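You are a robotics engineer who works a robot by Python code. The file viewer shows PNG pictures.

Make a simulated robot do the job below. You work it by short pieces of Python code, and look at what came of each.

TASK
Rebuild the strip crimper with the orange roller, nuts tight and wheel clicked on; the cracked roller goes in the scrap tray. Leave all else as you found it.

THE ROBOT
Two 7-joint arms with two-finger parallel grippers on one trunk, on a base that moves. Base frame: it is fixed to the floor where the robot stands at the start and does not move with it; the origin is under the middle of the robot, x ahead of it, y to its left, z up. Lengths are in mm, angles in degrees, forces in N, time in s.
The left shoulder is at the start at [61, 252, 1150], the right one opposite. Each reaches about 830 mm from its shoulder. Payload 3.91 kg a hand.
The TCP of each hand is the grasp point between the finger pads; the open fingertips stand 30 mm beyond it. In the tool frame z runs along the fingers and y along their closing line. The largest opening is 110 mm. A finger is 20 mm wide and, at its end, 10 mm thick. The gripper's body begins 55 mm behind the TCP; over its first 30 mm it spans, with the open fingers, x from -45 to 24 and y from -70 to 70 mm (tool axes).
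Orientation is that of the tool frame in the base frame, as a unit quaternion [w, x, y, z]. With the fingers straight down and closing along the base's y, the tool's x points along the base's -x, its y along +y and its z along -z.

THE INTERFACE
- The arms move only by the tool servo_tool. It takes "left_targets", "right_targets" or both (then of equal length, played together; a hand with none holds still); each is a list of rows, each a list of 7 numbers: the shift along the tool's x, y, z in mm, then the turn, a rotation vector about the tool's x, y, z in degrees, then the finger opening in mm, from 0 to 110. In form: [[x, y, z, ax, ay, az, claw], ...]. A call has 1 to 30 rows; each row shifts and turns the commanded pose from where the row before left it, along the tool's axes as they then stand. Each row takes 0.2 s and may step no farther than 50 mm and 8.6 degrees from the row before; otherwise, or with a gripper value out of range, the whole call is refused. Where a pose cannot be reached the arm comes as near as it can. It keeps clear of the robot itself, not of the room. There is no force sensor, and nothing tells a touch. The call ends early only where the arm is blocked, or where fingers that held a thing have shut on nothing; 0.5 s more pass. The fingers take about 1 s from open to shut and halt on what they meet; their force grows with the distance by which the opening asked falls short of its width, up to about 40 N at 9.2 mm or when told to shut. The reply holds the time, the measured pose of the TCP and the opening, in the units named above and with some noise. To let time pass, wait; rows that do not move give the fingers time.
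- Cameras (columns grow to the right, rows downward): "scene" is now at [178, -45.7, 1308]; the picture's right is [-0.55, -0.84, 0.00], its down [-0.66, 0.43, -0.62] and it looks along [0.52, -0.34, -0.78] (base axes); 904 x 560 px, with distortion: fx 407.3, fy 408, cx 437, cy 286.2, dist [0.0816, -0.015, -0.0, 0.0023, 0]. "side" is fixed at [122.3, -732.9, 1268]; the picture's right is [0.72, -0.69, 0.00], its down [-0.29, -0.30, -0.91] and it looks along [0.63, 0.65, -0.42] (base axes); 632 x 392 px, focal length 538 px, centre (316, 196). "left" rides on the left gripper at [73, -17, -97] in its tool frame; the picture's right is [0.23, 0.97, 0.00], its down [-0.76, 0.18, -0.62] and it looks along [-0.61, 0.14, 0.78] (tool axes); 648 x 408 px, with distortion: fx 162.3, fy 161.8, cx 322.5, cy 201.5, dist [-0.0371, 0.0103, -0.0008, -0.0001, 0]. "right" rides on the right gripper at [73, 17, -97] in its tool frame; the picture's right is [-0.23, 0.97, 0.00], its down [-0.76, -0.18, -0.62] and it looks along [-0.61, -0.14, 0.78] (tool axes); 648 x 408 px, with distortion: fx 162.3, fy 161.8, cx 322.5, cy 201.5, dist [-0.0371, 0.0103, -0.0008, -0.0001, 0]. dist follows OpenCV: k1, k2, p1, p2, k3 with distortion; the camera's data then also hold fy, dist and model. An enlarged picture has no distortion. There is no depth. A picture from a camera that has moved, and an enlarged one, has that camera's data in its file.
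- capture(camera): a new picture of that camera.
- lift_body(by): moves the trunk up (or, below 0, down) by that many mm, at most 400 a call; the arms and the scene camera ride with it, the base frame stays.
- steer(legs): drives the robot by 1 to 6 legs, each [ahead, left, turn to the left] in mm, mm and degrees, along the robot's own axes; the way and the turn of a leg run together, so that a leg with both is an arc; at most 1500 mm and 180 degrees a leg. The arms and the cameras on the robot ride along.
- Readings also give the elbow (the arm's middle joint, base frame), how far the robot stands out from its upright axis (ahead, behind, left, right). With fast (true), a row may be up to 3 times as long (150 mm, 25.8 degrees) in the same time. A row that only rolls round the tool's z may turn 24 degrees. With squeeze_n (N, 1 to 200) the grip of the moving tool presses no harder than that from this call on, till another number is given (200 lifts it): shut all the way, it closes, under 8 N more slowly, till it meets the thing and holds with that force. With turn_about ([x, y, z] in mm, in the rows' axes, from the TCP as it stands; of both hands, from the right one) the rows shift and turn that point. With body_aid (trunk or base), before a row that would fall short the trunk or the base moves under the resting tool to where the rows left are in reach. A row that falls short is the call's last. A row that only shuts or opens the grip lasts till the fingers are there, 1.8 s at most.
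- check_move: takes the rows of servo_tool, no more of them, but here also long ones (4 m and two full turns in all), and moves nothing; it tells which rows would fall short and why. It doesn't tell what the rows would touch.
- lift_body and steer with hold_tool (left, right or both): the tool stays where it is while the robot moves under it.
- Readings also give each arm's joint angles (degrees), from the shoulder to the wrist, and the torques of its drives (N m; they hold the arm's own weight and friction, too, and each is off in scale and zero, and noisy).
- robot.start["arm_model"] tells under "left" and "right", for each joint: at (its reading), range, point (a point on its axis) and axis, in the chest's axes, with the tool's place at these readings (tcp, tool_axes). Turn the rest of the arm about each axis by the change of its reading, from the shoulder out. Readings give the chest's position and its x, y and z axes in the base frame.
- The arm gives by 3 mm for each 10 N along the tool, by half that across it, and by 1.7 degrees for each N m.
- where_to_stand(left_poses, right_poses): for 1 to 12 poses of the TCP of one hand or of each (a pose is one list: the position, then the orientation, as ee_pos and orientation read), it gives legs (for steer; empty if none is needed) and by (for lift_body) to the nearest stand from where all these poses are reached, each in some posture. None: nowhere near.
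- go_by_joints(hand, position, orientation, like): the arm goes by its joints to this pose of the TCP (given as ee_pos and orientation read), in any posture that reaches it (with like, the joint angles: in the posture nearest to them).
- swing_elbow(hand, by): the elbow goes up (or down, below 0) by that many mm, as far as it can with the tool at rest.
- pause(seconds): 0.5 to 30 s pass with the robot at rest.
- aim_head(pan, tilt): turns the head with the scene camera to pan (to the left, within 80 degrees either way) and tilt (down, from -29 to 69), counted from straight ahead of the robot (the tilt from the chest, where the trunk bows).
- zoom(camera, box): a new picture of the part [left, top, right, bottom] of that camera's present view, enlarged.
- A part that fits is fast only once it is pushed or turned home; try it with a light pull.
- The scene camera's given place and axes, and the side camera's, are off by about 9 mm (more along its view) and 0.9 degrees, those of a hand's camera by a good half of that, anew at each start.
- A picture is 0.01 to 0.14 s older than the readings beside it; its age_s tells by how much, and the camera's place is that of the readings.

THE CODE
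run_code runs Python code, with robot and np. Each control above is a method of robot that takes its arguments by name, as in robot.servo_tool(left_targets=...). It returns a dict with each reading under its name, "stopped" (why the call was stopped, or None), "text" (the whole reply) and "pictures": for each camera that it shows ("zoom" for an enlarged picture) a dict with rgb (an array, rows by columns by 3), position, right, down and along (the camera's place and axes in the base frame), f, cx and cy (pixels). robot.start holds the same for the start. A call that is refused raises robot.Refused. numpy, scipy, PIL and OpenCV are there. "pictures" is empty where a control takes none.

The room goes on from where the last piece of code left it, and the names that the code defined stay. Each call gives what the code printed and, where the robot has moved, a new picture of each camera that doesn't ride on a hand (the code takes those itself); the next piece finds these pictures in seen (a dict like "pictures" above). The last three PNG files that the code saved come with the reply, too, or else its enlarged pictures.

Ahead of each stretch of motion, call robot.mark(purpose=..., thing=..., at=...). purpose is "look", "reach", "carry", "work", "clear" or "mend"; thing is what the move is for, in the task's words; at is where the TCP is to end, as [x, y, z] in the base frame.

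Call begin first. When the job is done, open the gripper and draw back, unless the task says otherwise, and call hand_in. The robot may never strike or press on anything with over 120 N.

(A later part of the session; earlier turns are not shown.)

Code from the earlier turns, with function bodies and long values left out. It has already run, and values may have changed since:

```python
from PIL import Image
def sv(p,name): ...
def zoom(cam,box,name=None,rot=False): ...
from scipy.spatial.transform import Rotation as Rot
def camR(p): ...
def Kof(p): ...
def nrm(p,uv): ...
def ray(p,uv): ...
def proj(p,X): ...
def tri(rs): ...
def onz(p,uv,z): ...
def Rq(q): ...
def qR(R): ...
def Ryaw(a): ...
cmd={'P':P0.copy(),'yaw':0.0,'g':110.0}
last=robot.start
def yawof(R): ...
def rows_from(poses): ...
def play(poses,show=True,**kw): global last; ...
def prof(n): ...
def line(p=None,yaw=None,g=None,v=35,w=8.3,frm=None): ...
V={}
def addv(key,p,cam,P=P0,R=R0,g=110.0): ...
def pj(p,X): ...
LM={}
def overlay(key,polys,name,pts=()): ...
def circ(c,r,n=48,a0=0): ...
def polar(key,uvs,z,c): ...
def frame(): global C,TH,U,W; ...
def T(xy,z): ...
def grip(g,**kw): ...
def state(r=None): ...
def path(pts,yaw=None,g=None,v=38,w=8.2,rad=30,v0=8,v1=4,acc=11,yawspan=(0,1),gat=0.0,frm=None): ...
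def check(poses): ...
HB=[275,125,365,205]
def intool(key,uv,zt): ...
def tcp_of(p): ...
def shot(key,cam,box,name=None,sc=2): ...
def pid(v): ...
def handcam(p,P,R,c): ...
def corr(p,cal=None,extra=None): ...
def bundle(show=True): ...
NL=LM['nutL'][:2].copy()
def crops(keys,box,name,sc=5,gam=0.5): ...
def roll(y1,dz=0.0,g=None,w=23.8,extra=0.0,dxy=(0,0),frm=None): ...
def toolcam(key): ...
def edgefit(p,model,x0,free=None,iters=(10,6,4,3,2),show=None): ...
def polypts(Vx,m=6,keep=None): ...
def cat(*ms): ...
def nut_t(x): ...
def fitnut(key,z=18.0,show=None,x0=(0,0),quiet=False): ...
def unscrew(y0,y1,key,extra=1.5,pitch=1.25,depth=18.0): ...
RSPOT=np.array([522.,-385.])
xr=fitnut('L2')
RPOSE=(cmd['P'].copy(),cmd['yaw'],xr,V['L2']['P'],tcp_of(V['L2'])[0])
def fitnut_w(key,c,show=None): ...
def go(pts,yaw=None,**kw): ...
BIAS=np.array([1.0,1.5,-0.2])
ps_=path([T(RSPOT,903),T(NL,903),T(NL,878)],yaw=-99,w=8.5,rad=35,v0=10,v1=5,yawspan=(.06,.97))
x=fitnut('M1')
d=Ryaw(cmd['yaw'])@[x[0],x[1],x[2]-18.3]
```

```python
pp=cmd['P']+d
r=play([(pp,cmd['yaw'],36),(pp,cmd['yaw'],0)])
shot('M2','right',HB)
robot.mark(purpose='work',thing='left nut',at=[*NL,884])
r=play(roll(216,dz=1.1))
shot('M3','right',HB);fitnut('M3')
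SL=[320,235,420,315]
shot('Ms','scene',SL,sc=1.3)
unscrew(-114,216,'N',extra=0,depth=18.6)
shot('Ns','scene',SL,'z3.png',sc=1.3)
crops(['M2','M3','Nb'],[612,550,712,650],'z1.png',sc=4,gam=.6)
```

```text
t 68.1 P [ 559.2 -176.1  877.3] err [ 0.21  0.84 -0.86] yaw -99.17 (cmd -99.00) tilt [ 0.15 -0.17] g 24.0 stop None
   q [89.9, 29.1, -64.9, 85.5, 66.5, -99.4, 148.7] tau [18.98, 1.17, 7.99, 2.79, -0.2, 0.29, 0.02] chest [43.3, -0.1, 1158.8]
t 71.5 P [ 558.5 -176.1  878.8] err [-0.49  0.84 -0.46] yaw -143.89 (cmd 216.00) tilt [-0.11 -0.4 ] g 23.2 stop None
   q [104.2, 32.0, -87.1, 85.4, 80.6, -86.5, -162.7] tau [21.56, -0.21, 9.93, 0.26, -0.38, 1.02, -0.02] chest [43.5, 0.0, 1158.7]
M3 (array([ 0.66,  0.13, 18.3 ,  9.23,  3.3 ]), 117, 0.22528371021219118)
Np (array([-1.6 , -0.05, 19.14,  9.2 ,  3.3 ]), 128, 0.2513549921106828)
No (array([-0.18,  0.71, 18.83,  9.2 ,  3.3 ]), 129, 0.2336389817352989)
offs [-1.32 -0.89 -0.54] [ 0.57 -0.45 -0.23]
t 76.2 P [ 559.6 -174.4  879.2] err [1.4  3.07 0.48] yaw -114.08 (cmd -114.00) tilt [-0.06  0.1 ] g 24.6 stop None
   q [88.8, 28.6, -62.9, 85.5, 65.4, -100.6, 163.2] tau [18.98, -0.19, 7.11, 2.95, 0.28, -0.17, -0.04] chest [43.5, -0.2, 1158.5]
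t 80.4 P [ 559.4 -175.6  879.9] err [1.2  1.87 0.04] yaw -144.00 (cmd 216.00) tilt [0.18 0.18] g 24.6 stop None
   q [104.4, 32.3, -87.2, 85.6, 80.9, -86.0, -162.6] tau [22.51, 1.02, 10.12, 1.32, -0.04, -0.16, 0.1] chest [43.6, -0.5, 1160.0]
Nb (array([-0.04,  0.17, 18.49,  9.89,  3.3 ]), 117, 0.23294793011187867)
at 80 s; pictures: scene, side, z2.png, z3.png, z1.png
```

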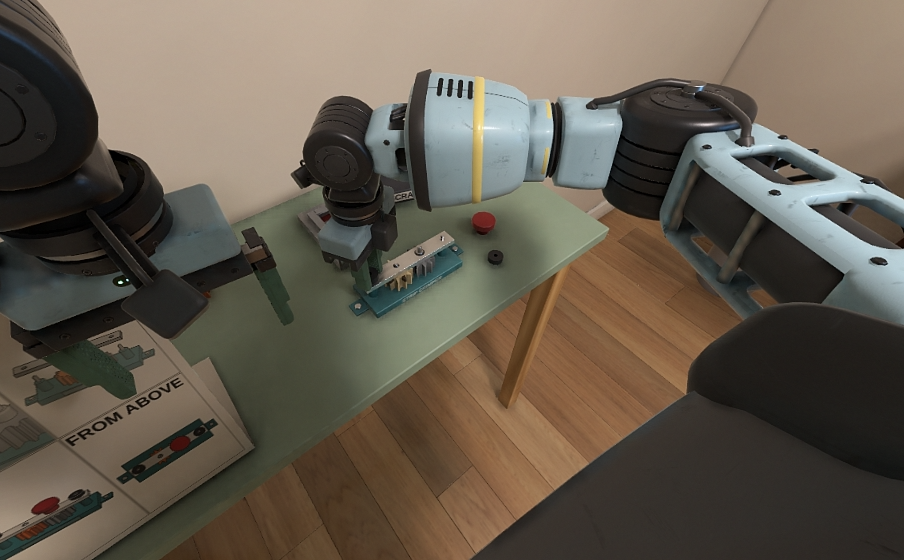

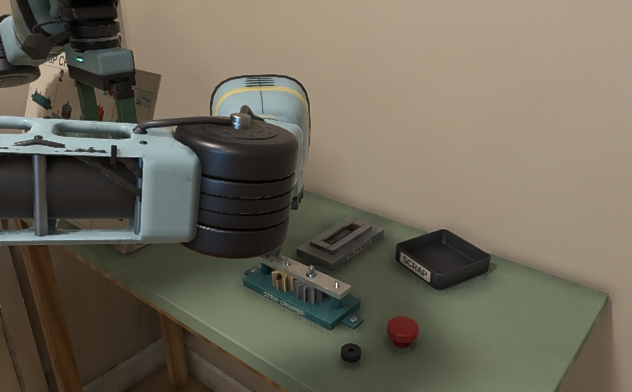

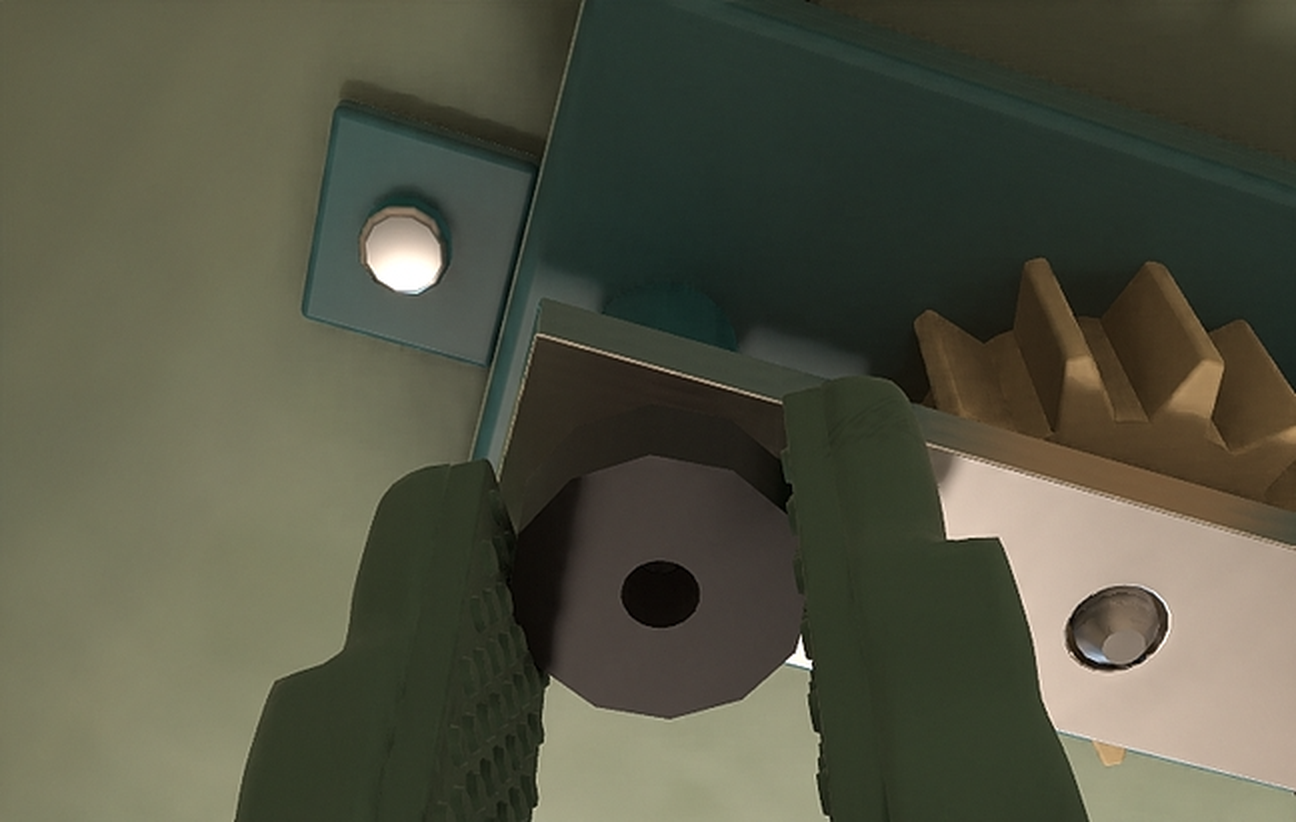

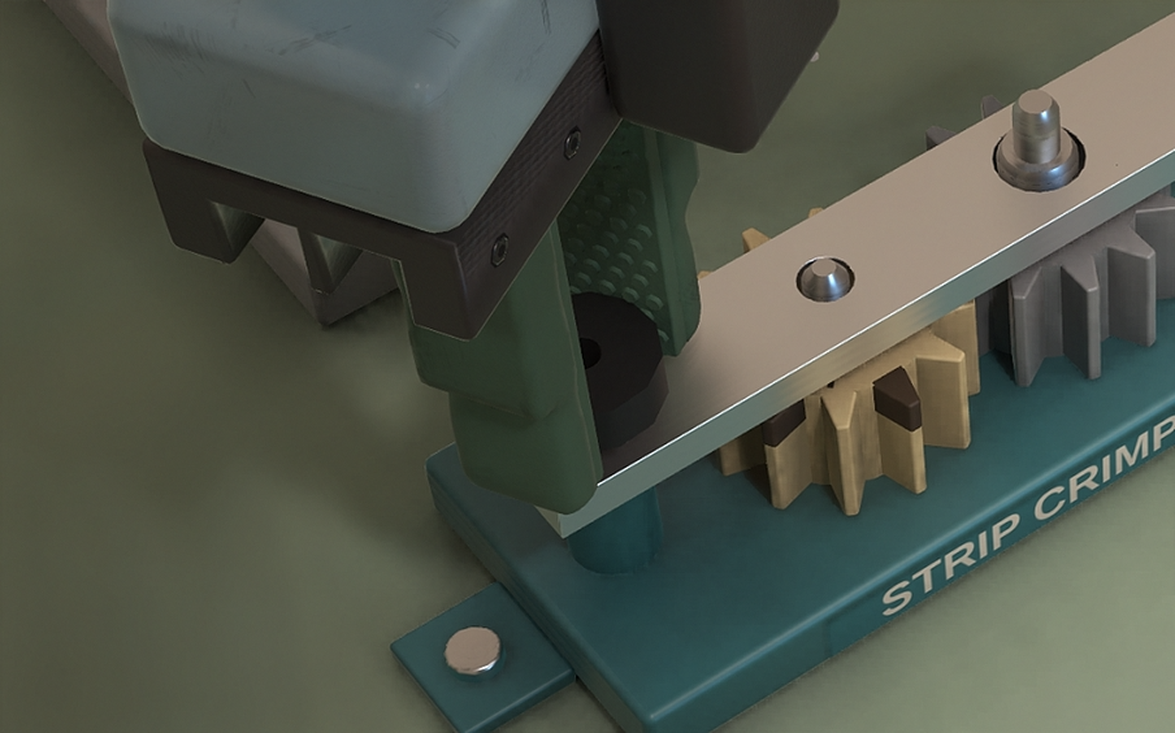

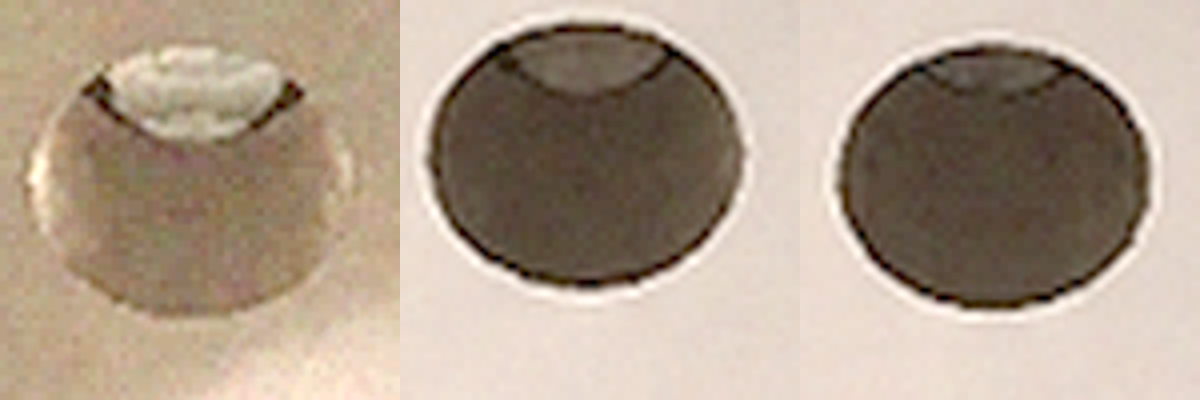

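```python
unscrew(-114,216,'O',extra=0,depth=18.6)
unscrew(-114,216,'P',extra=0,depth=18.6)
shot('Ps','scene',SL,sc=1.3)
unscrew(-114,96,'Q',extra=2.0,depth=18.8)
shot('Qs','scene',SL,'z3.png',sc=1.3)
shot('Qd','side',[225,225,330,300],'z1.png')
```

```text
Op (array([ 0.  ,  0.01, 18.41,  9.77,  3.3 ]), 129, 0.2533763524490632)
Oo (array([-0.78,  0.7 , 19.07,  9.45,  3.3 ]), 130, 0.20471544950646686)
offs [ 0.01 -0.01  0.19] [ 0.32 -1.   -0.47]
t 85.9 P [ 559.2 -175.1  879.8] err [ 1.    2.38 -0.25] yaw -114.24 (cmd -114.00) tilt [0. 0.] g 24.4 stop None
   q [89.4, 28.7, -63.9, 85.5, 66.0, -100.0, 163.6] tau [18.33, 0.98, 7.42, 3.26, 0.32, -0.04, -0.06] chest [43.6, -0.4, 1159.7]
t 89.5 P [ 559.1 -175.2  882. ] err [0.9  2.28 0.81] yaw -143.89 (cmd 216.00) tilt [ 0.14 -0.07] g 24.4 stop None
   q [104.3, 32.2, -86.6, 85.7, 80.6, -86.6, -162.7] tau [20.13, -0.22, 8.91, 1.66, 0.46, -0.18, -0.04] chest [42.8, -0.8, 1159.1]
Ob (array([-0.74,  0.17, 18.87,  9.48,  3.3 ]), 125, 0.24754808665758515)
Pp (array([-0.02,  0.05, 19.95,  9.21,  3.3 ]), 128, 0.24336464969582103)
Po (array([-0.36,  0.78, 18.36,  8.63,  3.3 ]), 129, 0.2274382042887184)
offs [ 0.02 -0.05 -1.35] [ 0.57 -0.64  0.24]
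t 94.6 P [ 557.9 -175.7  879.7] err [-0.31  1.81 -0.14] yaw -113.83 (cmd -114.00) tilt [ 0.16 -0.03] g 23.0 stop None
   q [89.9, 28.9, -64.2, 85.7, 66.3, -100.0, 163.4] tau [19.14, 0.65, 7.52, 2.34, 0.04, -0.06, -0.05] chest [42.5, -1.0, 1157.4]
t 98.2 P [ 560.9 -175.3  881.5] err [2.69 2.21 0.51] yaw -143.89 (cmd 216.00) tilt [ 0.07 -0.22] g 23.0 stop None
   q [104.2, 32.1, -86.6, 85.4, 80.7, -86.7, -162.8] tau [21.19, 0.71, 9.84, 0.93, -0.15, 0.1, -0.05] chest [42.1, -0.2, 1160.0]
Pb (array([-0.38,  0.14, 18.26,  8.18,  3.3 ]), 114, 0.22581026525253506)
Qp (array([-0.62,  0.06, 19.77,  8.16,  3.3 ]), 131, 0.22585824206347777)
Qo (array([-0.23, -0.39, 17.66,  8.01,  3.3 ]), 131, 0.24447629884890765)
offs [-0.47 -0.41 -0.97] [-0.45 -0.05  1.14]
t 102.9 P [ 559.1 -174.5  881.3] err [1.17 3.26 1.29] yaw -113.92 (cmd -114.00) tilt [-0.1  -0.06] g 24.4 stop None
   q [89.9, 28.9, -64.3, 85.5, 66.5, -99.9, 163.4] tau [19.43, 1.44, 8.12, 2.16, -0.36, 0.11, 0.02] chest [42.4, -0.1, 1158.6]
t 105.6 P [ 558.7 -175.   885.7] err [0.77 2.76 2.96] yaw 95.92 (cmd 96.00) tilt [-0.09  0.24] g 24.4 stop None
   q [101.1, 32.1, -81.1, 85.9, 77.9, -90.0, -43.1] tau [19.58, -0.03, 7.92, 1.26, -0.12, -0.11, 0.05] chest [42.6, -0.2, 1158.3]
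Qb (array([-0.1 ,  0.11, 17.89,  8.33,  3.3 ]), 120, 0.23794468506274624)
at 106 s; pictures: scene, side, z2.png, z3.png, z1.png
```

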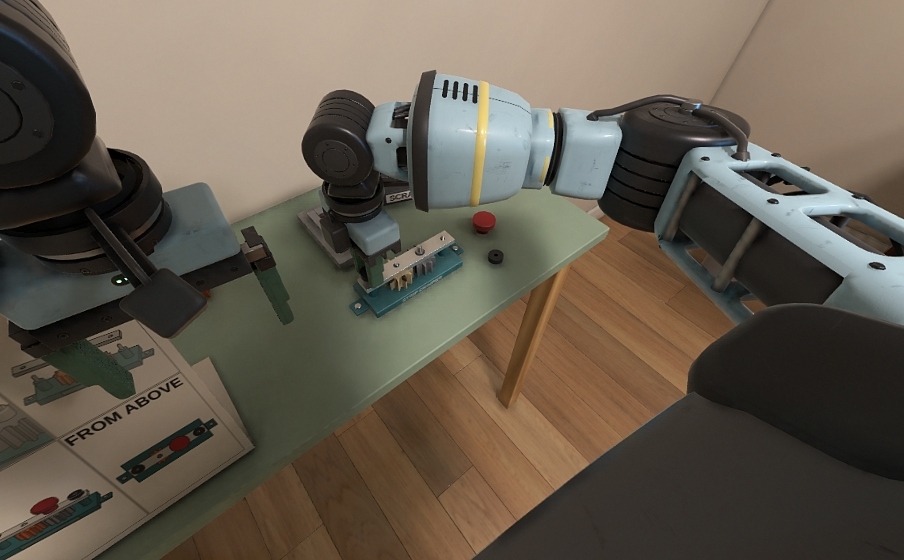

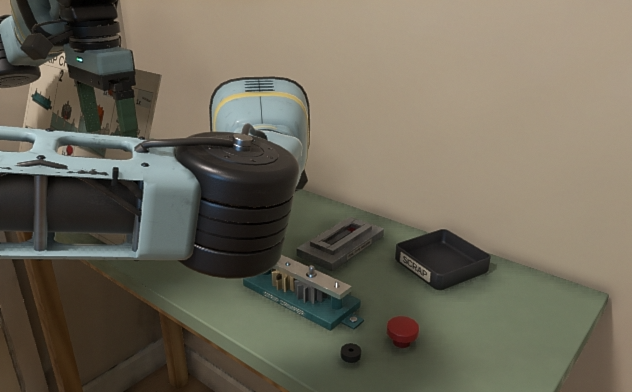

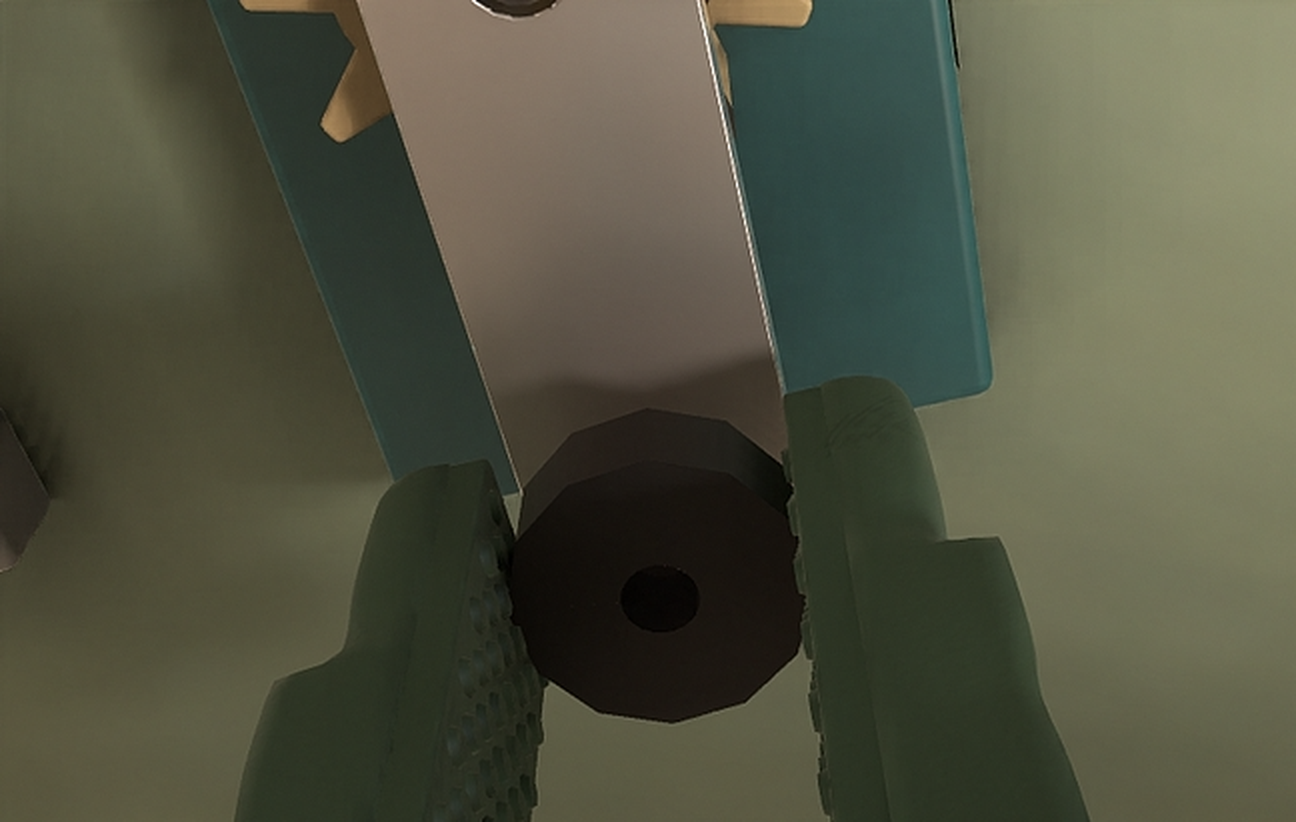

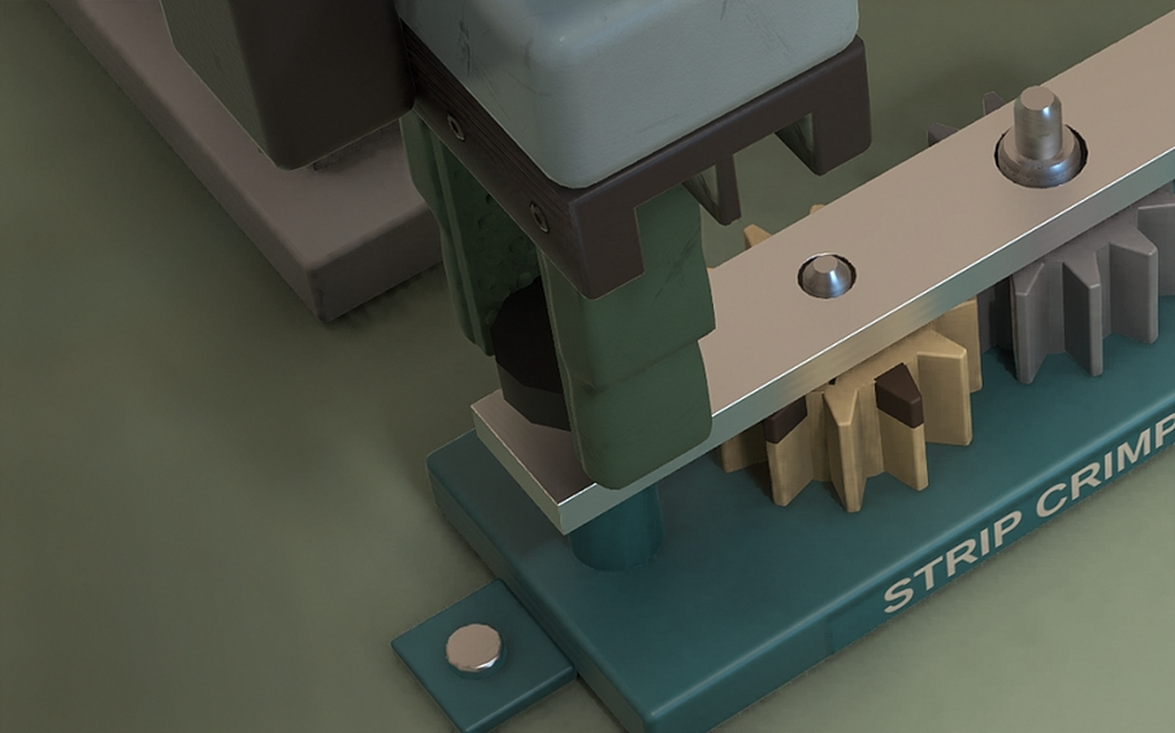

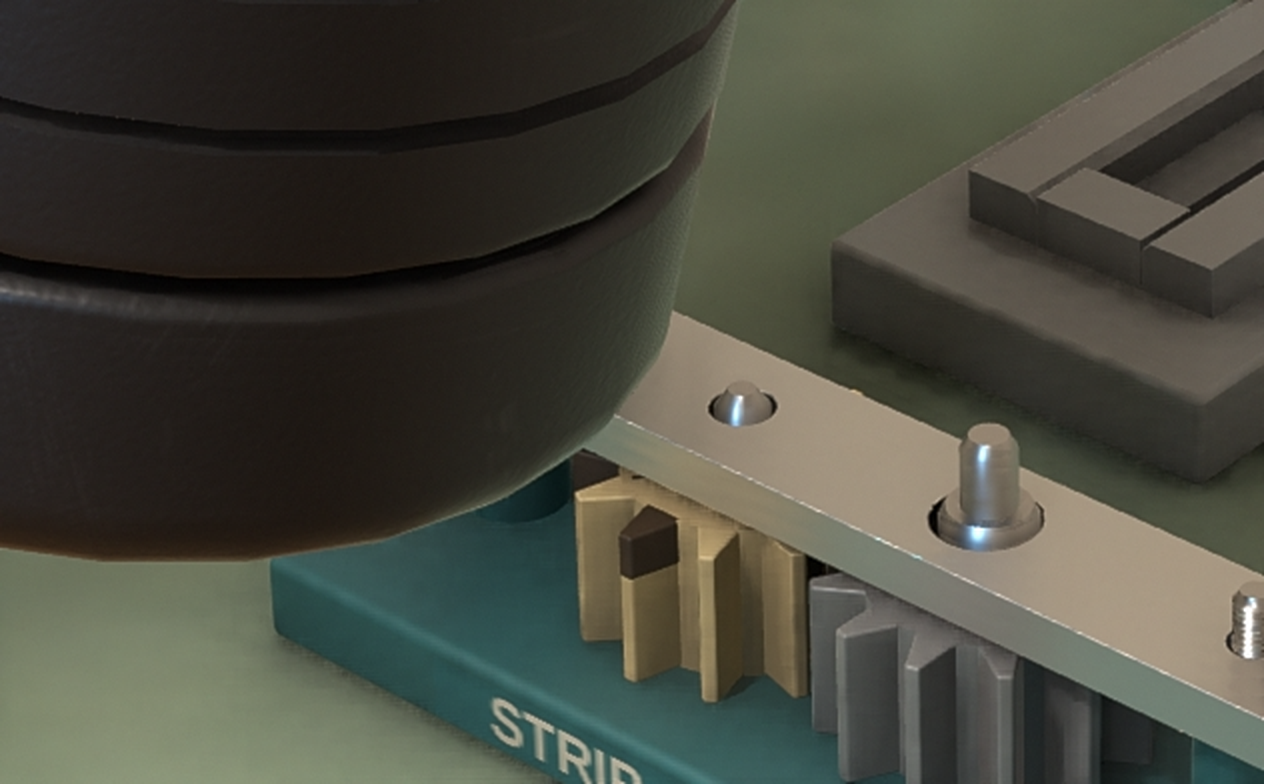

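```python
def Wp(u,w,z): return np.array([*(C+u*U+w*W),z])
ZB=845.65
def bar_w(x,z=ZB):
    Vx=np.array([Wp(83,13,z),Wp(83,-13,z),Wp(-83,-13,z),Wp(-83,13,z),Wp(83,13,z)])-x[:3]
    return cat(polypts(Vx[0:2],10),polypts(Vx[1:3],80),polypts(Vx[2:4],10),polypts(Vx[3:5],80))
p=corr(V['Qb']);print(p['P'],tcp_of(V['Qb'])[0])
for uv in [(357,0),(521,492),(701,0),(785,393)]:
    X=onz(p,uv,ZB);print((X[:2]-C)@U,(X[:2]-C)@W)
overlay('Qs',[circ([*NL,864.3-9.5],13,12,96-8.33),circ([*NL,867-9.5],13,12,96-8.33),np.array([Wp(60,13,ZB),Wp(83,13,ZB),Wp(83,-13,ZB),Wp(60,-13,ZB)])],'z1.png')
Image.open('z1.png').crop((430,280,730,560)).resize((1200,1120),Image.BICUBIC).save('z1.png')
```

```text
[ 559.05 -175.86  884.91] [ 559.4  -176.73  884.12]
22.85138005249795 12.995125670791147
67.14539893027437 12.881342818850962
28.983751753486278 -13.043907178302211
62.95756536091281 -13.234927833839949
at 106 s; pictures: z1.png
```

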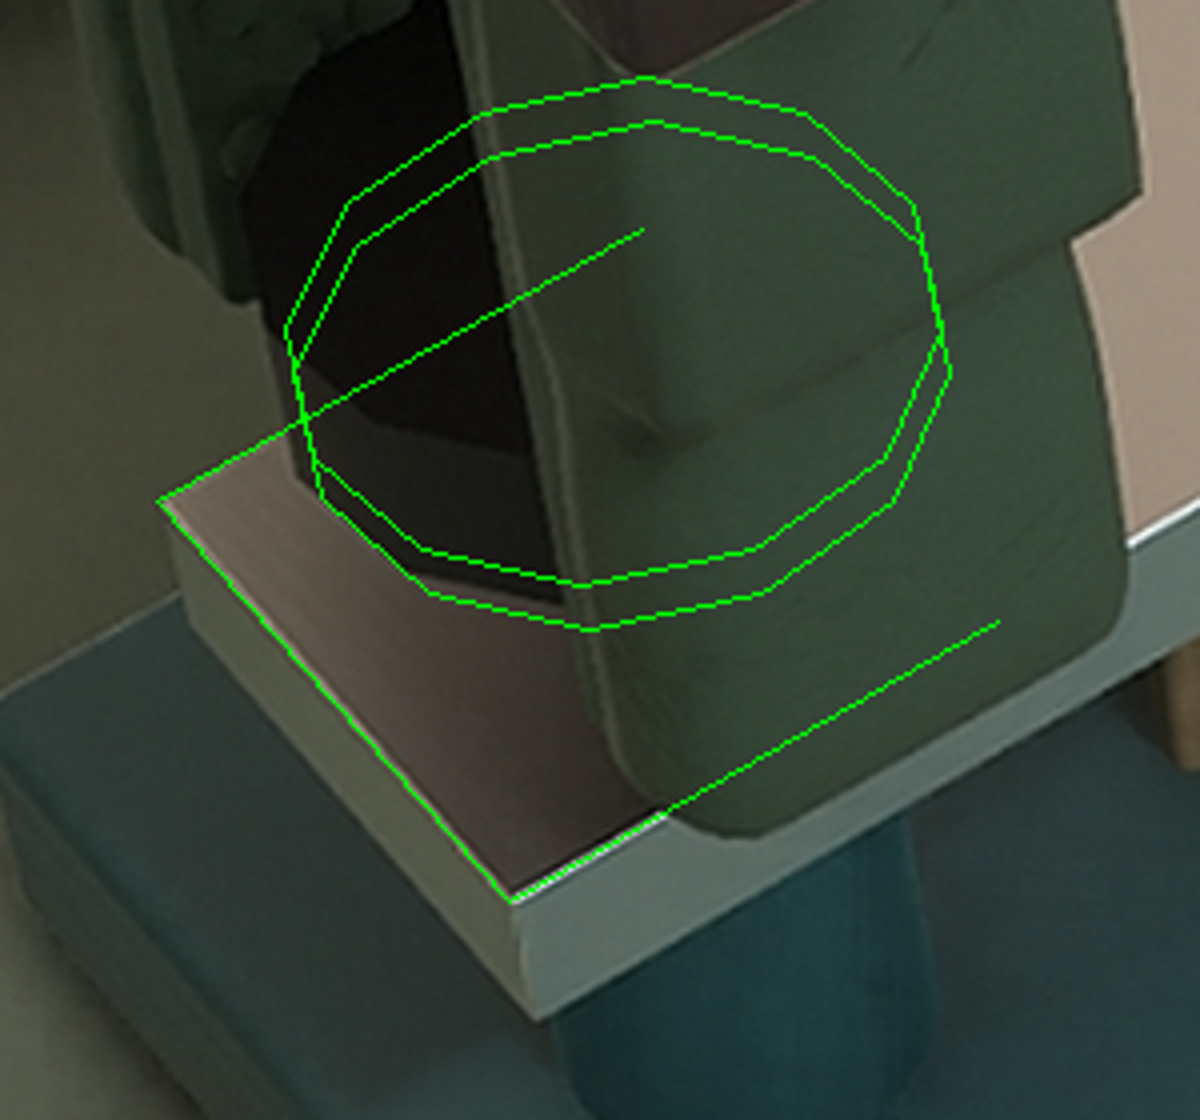

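```python
def true_pos():
    p=robot.capture(camera='right')['pictures']['right']
    return (np.array(last['right_ee_pos'])+tcp_of(p)[0])/2
def rebias(k=0.7):
    global BIAS
    e=true_pos()-cmd['P'];BIAS=(1-k)*BIAS+k*e;print('true',cmd['P']+e,'e',e,'BIAS',BIAS)
LSPOT=np.array([562.,-92.])
robot.mark(purpose='carry',thing='left nut',at=[*LSPOT,830])
r=play(line(cmd['P']+[0,0,7],v=4));rebias()
assert last['right_ee_pos'][2]>888
r=go([cmd['P']+[0,0,8],T(LSPOT,897),T(LSPOT,833)],rad=25,v0=6,v1=4);rebias()
shot('R1','right',[250,110,390,230],'z1.png')
shot('Rs','scene',[340,205,490,325],'z2.png',sc=1.5)
```

```text
t 106.3 P [ 558.8 -174.8  891.6] err [0.87 2.96 1.86] yaw 95.75 (cmd 96.00) tilt [0.16 0.01] g 24.4 stop None
   q [101.6, 32.1, -80.9, 86.2, 78.2, -90.8, -42.7] tau [19.27, 0.82, 8.45, 1.08, -0.02, -0.13, 0.0] chest [42.6, -0.2, 1158.3]
true [ 558.4  -175.03  891.17] e [0.47 2.73 1.43] BIAS [0.63 2.36 0.94]
t 108.3 P [560.3 -92.3 833. ] err [-1.07  2.06  0.94] yaw 95.75 (cmd 96.00) tilt [0.16 0.01] g 24.4 stop None
   q [97.7, 19.3, -84.1, 76.8, 73.6, -86.0, -38.6] tau [19.48, 0.09, 7.84, 1.76, -0.07, -0.01, -0.01] chest [42.7, -0.6, 1158.1]
true [560.44 -92.29 832.77] e [-0.93  2.07  0.71] BIAS [-0.46  2.16  0.78]
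at 108 s; pictures: scene, side, z1.png, z2.png
```

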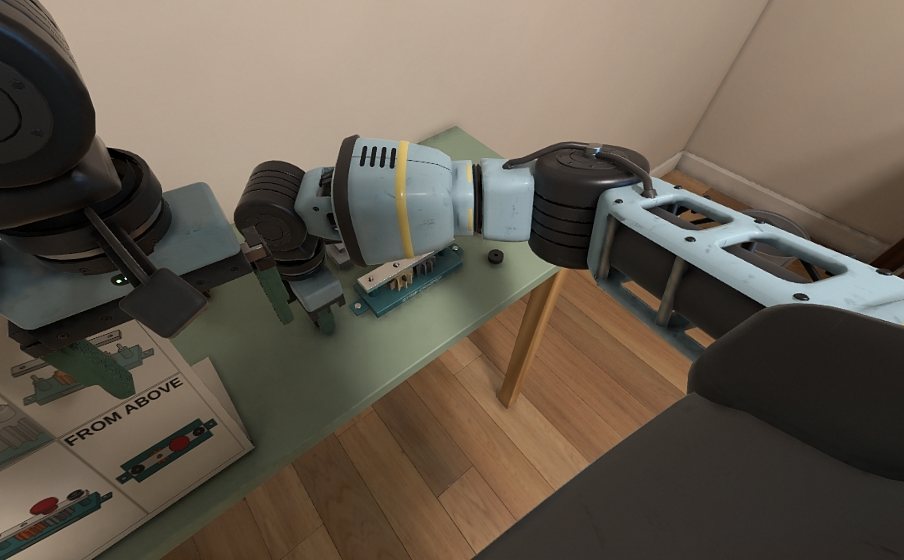

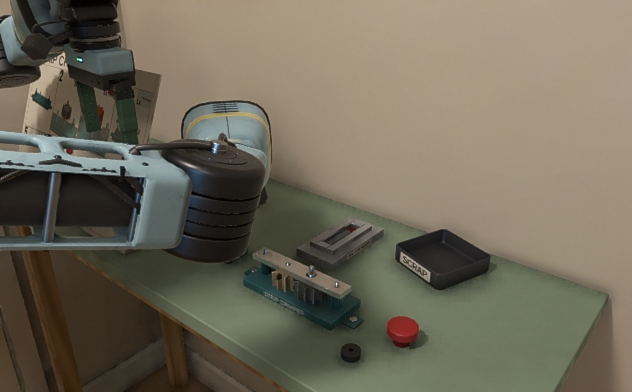

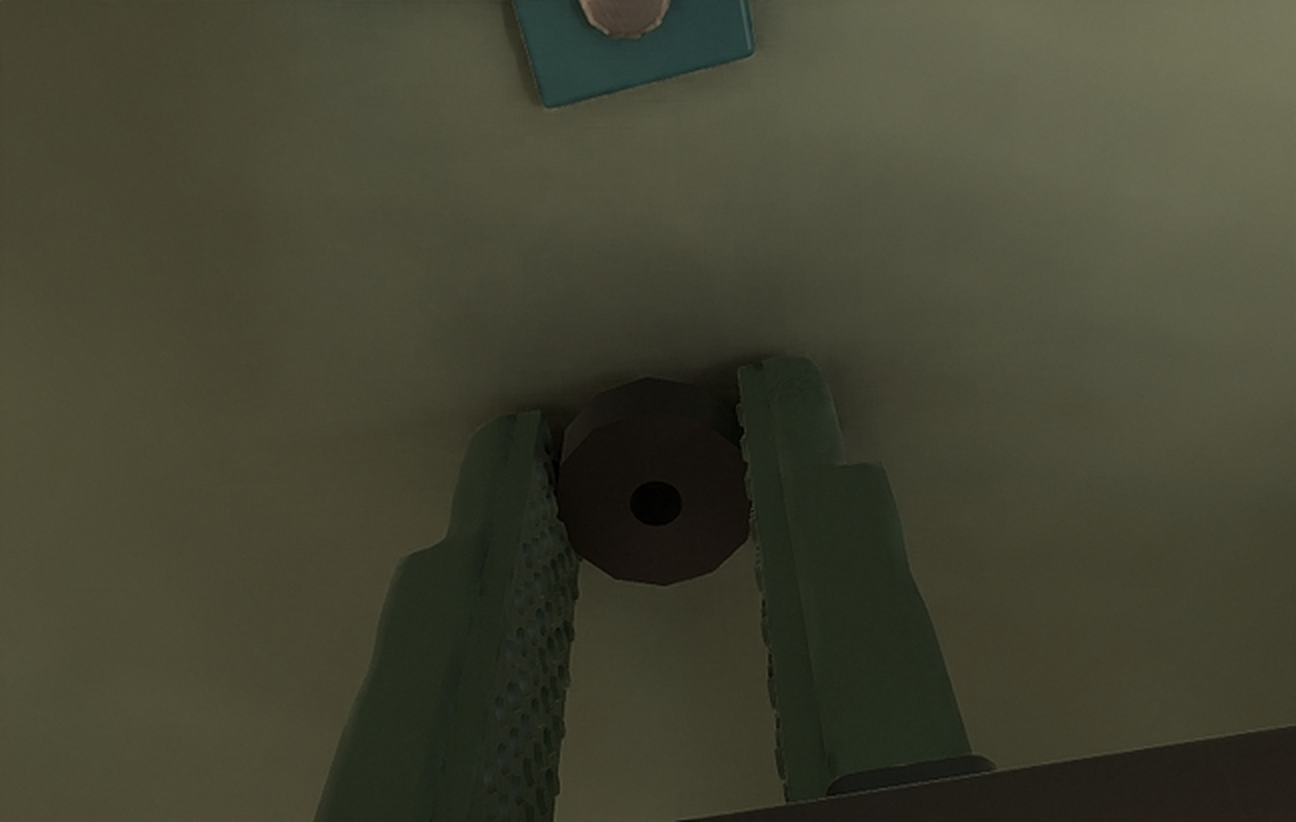

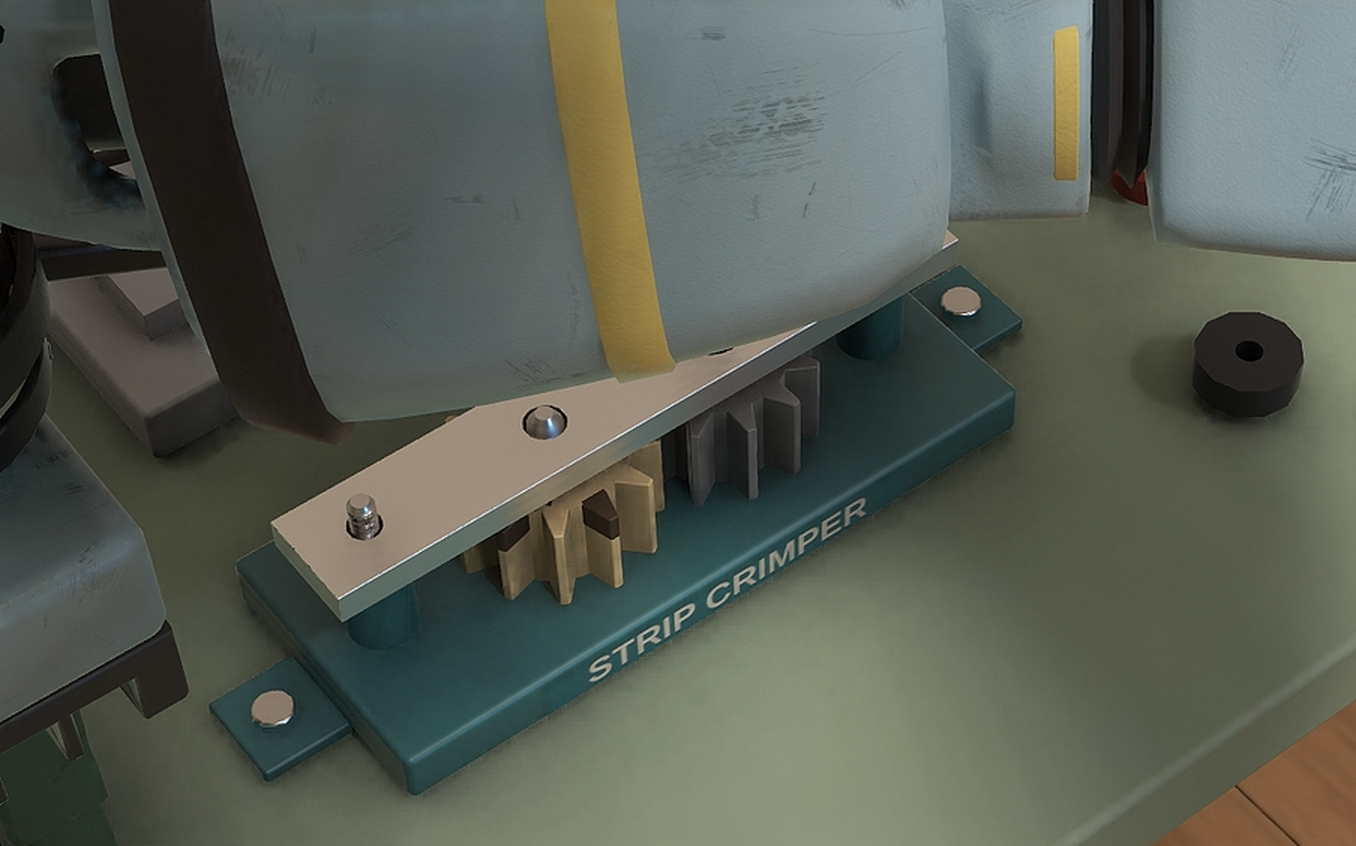

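```python
r=play(line(cmd['P']+[0,0,-2.6]))
robot.mark(purpose='clear',thing='left nut',at=[*LSPOT,860])
r=grip(38)
shot('R2','right',HB);xl=fitnut('R2');LPOSE=(cmd['P'].copy(),cmd['yaw'],xl,true_pos());print(LPOSE)
BIAS=np.array([0.2,1.9,0.5])
robot.mark(purpose='reach',thing='top bar',at=[*C,870])
r=go([T(LSPOT,905),T(C,905),T(C,871)],yaw=96.2,rad=30,v0=10,v1=4);rebias()
WB=[250,60,390,230]
shot('S1','right',WB,'z1.png')
shot('S2','right',HB,'z2.png')
shot('Ss','scene',[340,205,490,325],'z3.png',sc=1.5)
```

```text
t 108.9 P [561.4 -91.5 831.6] err [0.03 2.86 2.14] yaw 95.75 (cmd 96.00) tilt [ 0. -0.] g 24.4 stop None
   q [97.5, 19.0, -84.2, 76.1, 73.5, -85.7, -38.9] tau [19.54, -0.04, 7.65, 1.99, -0.08, 0.03, 0.01] chest [42.8, -0.5, 1158.1]
t 109.5 P [560.9 -91.9 831.7] err [-0.47  2.46  2.24] yaw 95.75 (cmd 96.00) tilt [0.16 0.01] g 37.5 stop None
   q [97.5, 19.1, -84.1, 76.3, 73.4, -85.7, -38.9] tau [19.66, 0.1, 7.84, 2.06, -0.05, -0.06, 0.0] chest [42.8, -0.6, 1158.1]
R2 (array([-0.1 ,  0.01, 17.92,  8.29,  3.3 ]), 130, 0.23404065337901703)
(array([561.37, -94.36, 829.46]), np.float64(96.0), array([-0.1 ,  0.01, 17.92,  8.29,  3.3 ]), array([560.55, -92.35, 830.91]))
t 112.6 P [ 568.2 -245.9  872. ] err [ 1.85 -0.16  1.5 ] yaw 96.32 (cmd 96.20) tilt [0.15 0.17] g 37.5 stop None
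   q [99.7, 39.0, -81.0, 84.2, 78.0, -87.7, -51.9] tau [19.08, 2.0, 8.35, 1.18, -0.02, -0.09, 0.02] chest [42.8, 0.4, 1159.0]
true [ 567.92 -245.6   871.47] e [1.56 0.14 0.97] BIAS [1.15 0.67 0.83]
at 113 s; pictures: scene, side, z1.png, z2.png, z3.png
```

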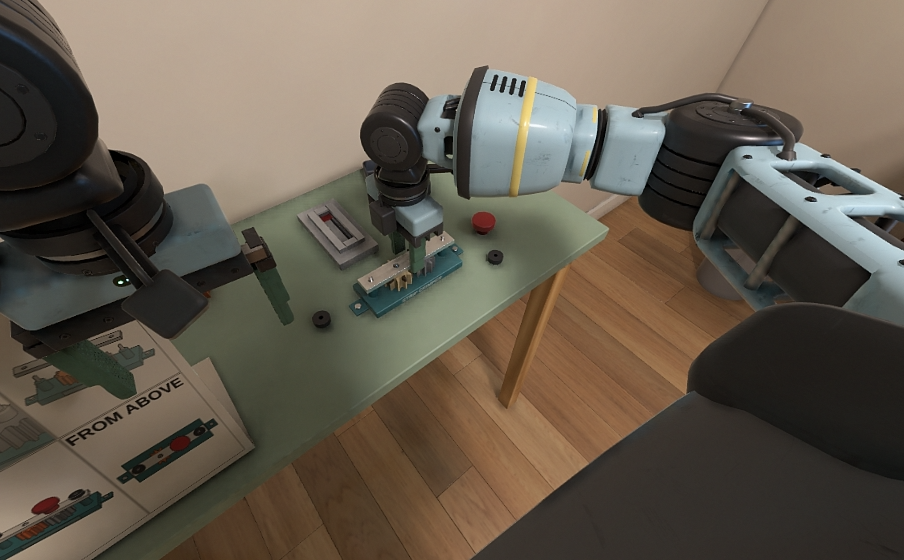

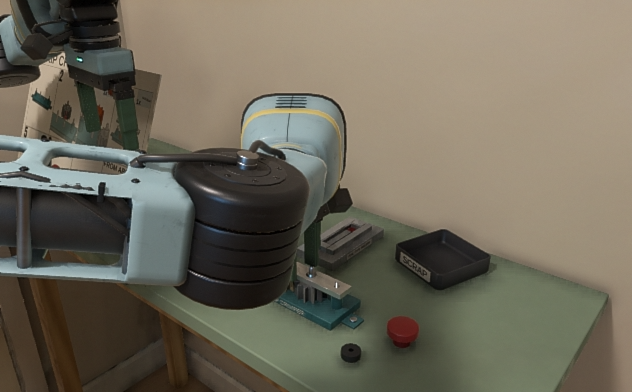

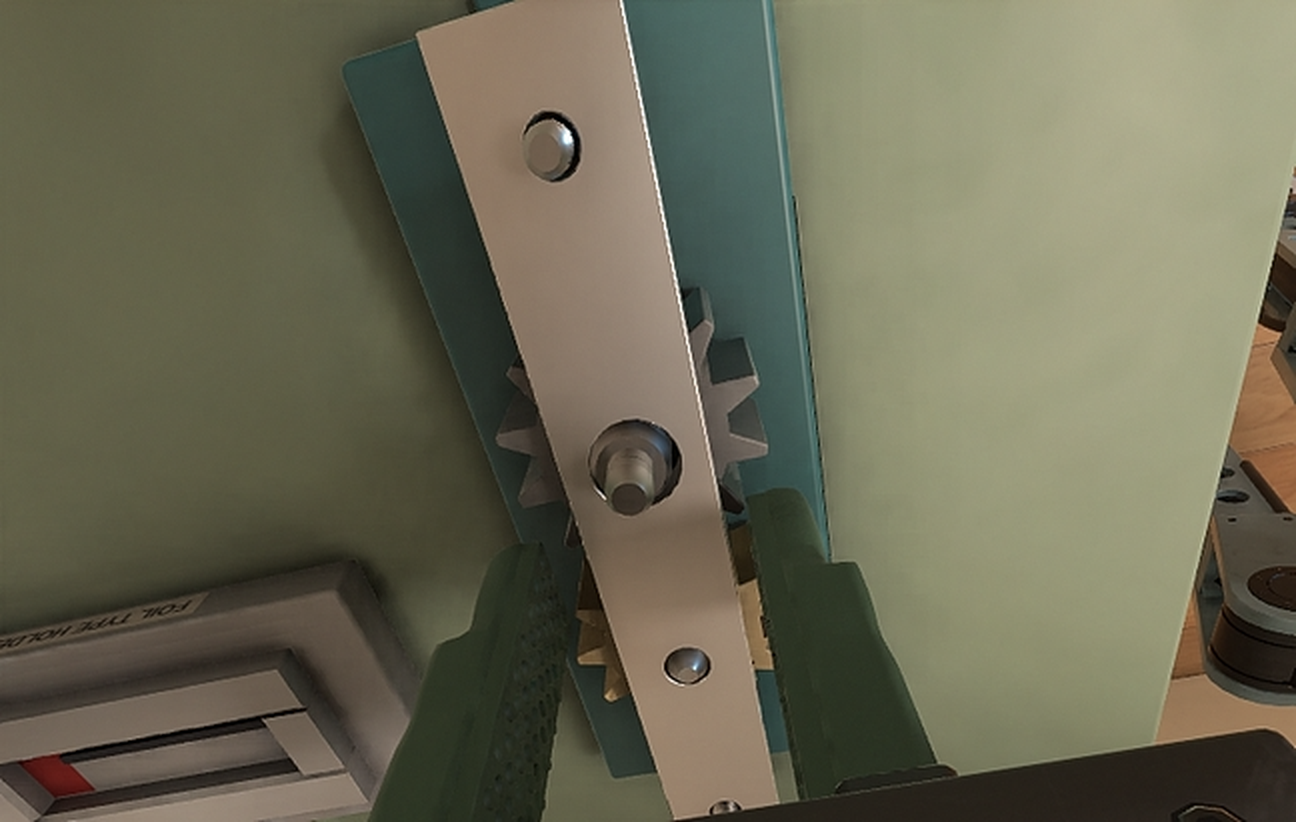

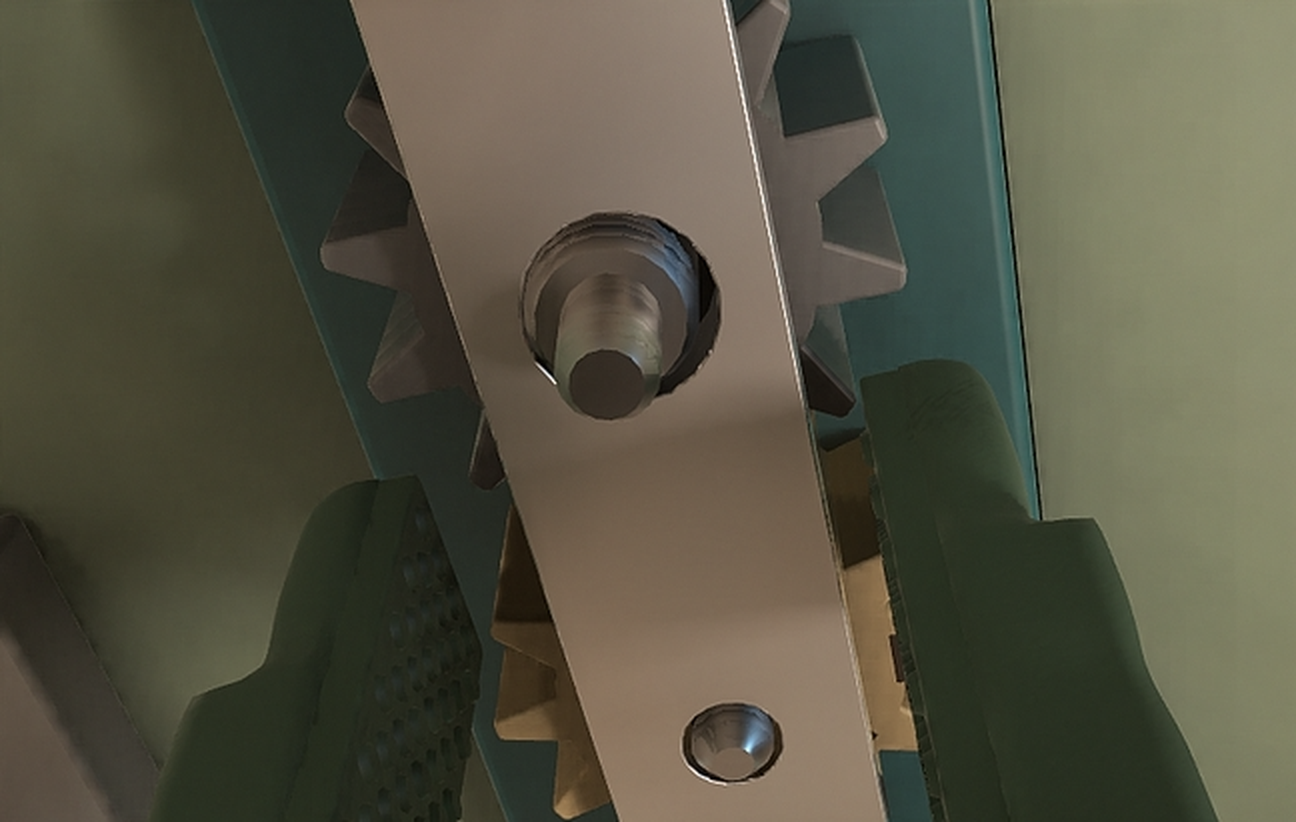

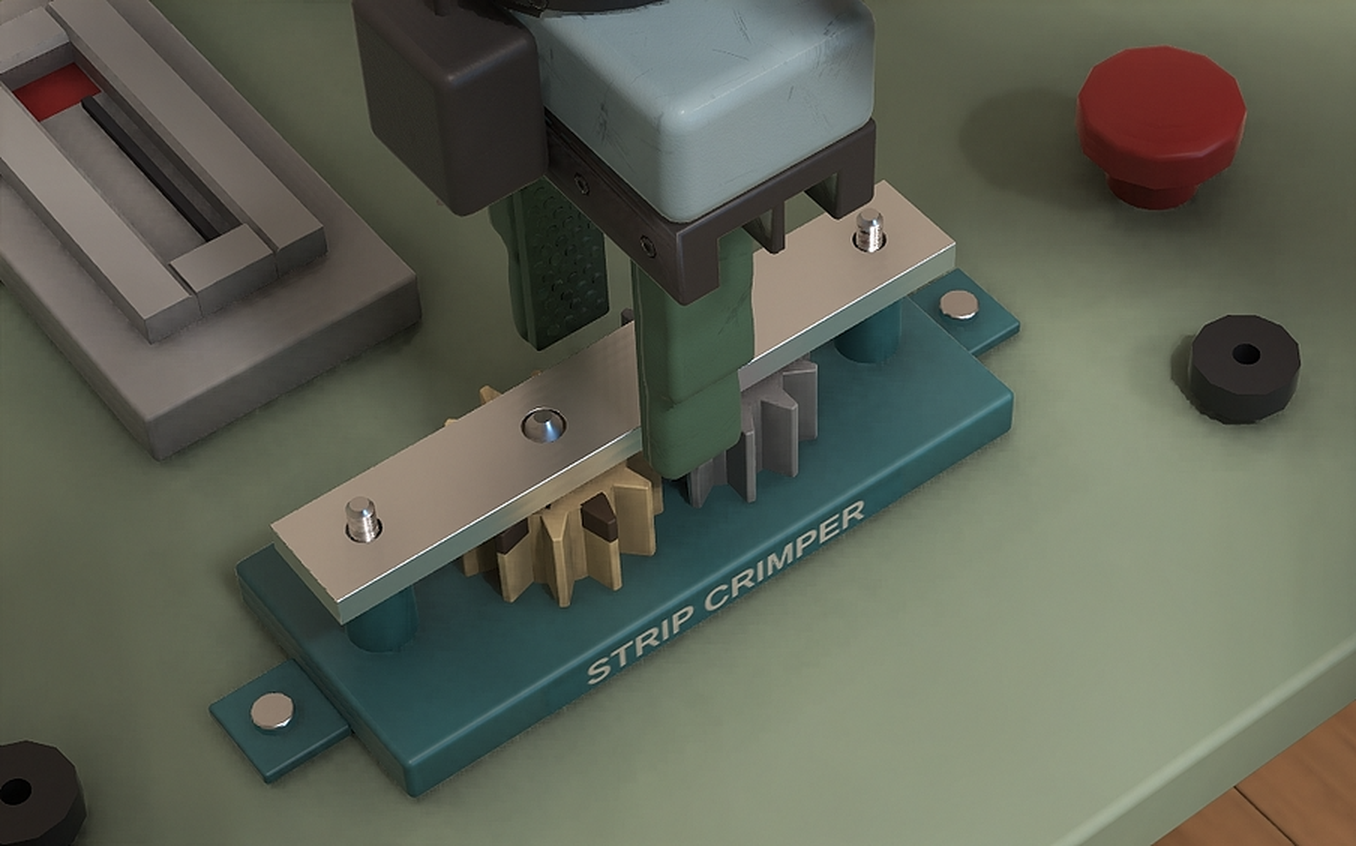

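```python
def bar_t(x):  # x,y,z(top), rx,ry,rz, r stud, r pin, r shaft, half width
    hw=x[9];Vx=np.array([[83,hw,0],[83,-hw,0],[-83,-hw,0],[-83,hw,0],[83,hw,0.]])
    P,Tn=cat(polypts(Vx[0:2],12),polypts(Vx[1:3],70),polypts(Vx[2:4],12),polypts(Vx[3:5],70),polypts(circ([68,0,0],x[6],24),1),polypts(circ([-68,0,0],x[6],24),1),polypts(circ([-22,0,0],x[7],24),1),polypts(circ([22,0,0],x[8],36),1))
    R=Rot.from_rotvec(x[3:6],degrees=True).as_matrix();return P@R.T+x[:3],Tn@R.T
p=toolcam('S1')
xb=edgefit(p,bar_t,[-1.5,1,25.5,0,0,0,3.8,4.7,8,13],free=[0,1,2,5],iters=(14,8,5,3));print(xb)
xb=edgefit(p,bar_t,xb[0],free=[0,1,2,5,6,7,8,9],iters=(3,2),show='z1.png');print(xb)
print(edgefit(toolcam('S2'),bar_t,xb[0],free=[0,1,2,5,7,8],iters=(5,3,2)))
```

```text
(array([-0.72,  1.92, 26.2 ,  0.  ,  0.  ,  0.18,  3.8 ,  4.7 ,  8.  , 13.  ]), 228, 0.2617696451448898)
(array([-0.74,  1.92, 26.15,  0.  ,  0.  ,  0.17,  3.88,  4.79,  8.12, 13.02]), 225, 0.2541456512975057)
(array([-0.14,  2.08, 25.58,  0.  ,  0.  ,  0.21,  3.88,  4.81,  7.92, 13.02]), 111, 0.34101560701471667)
at 113 s; pictures: z1.png
```

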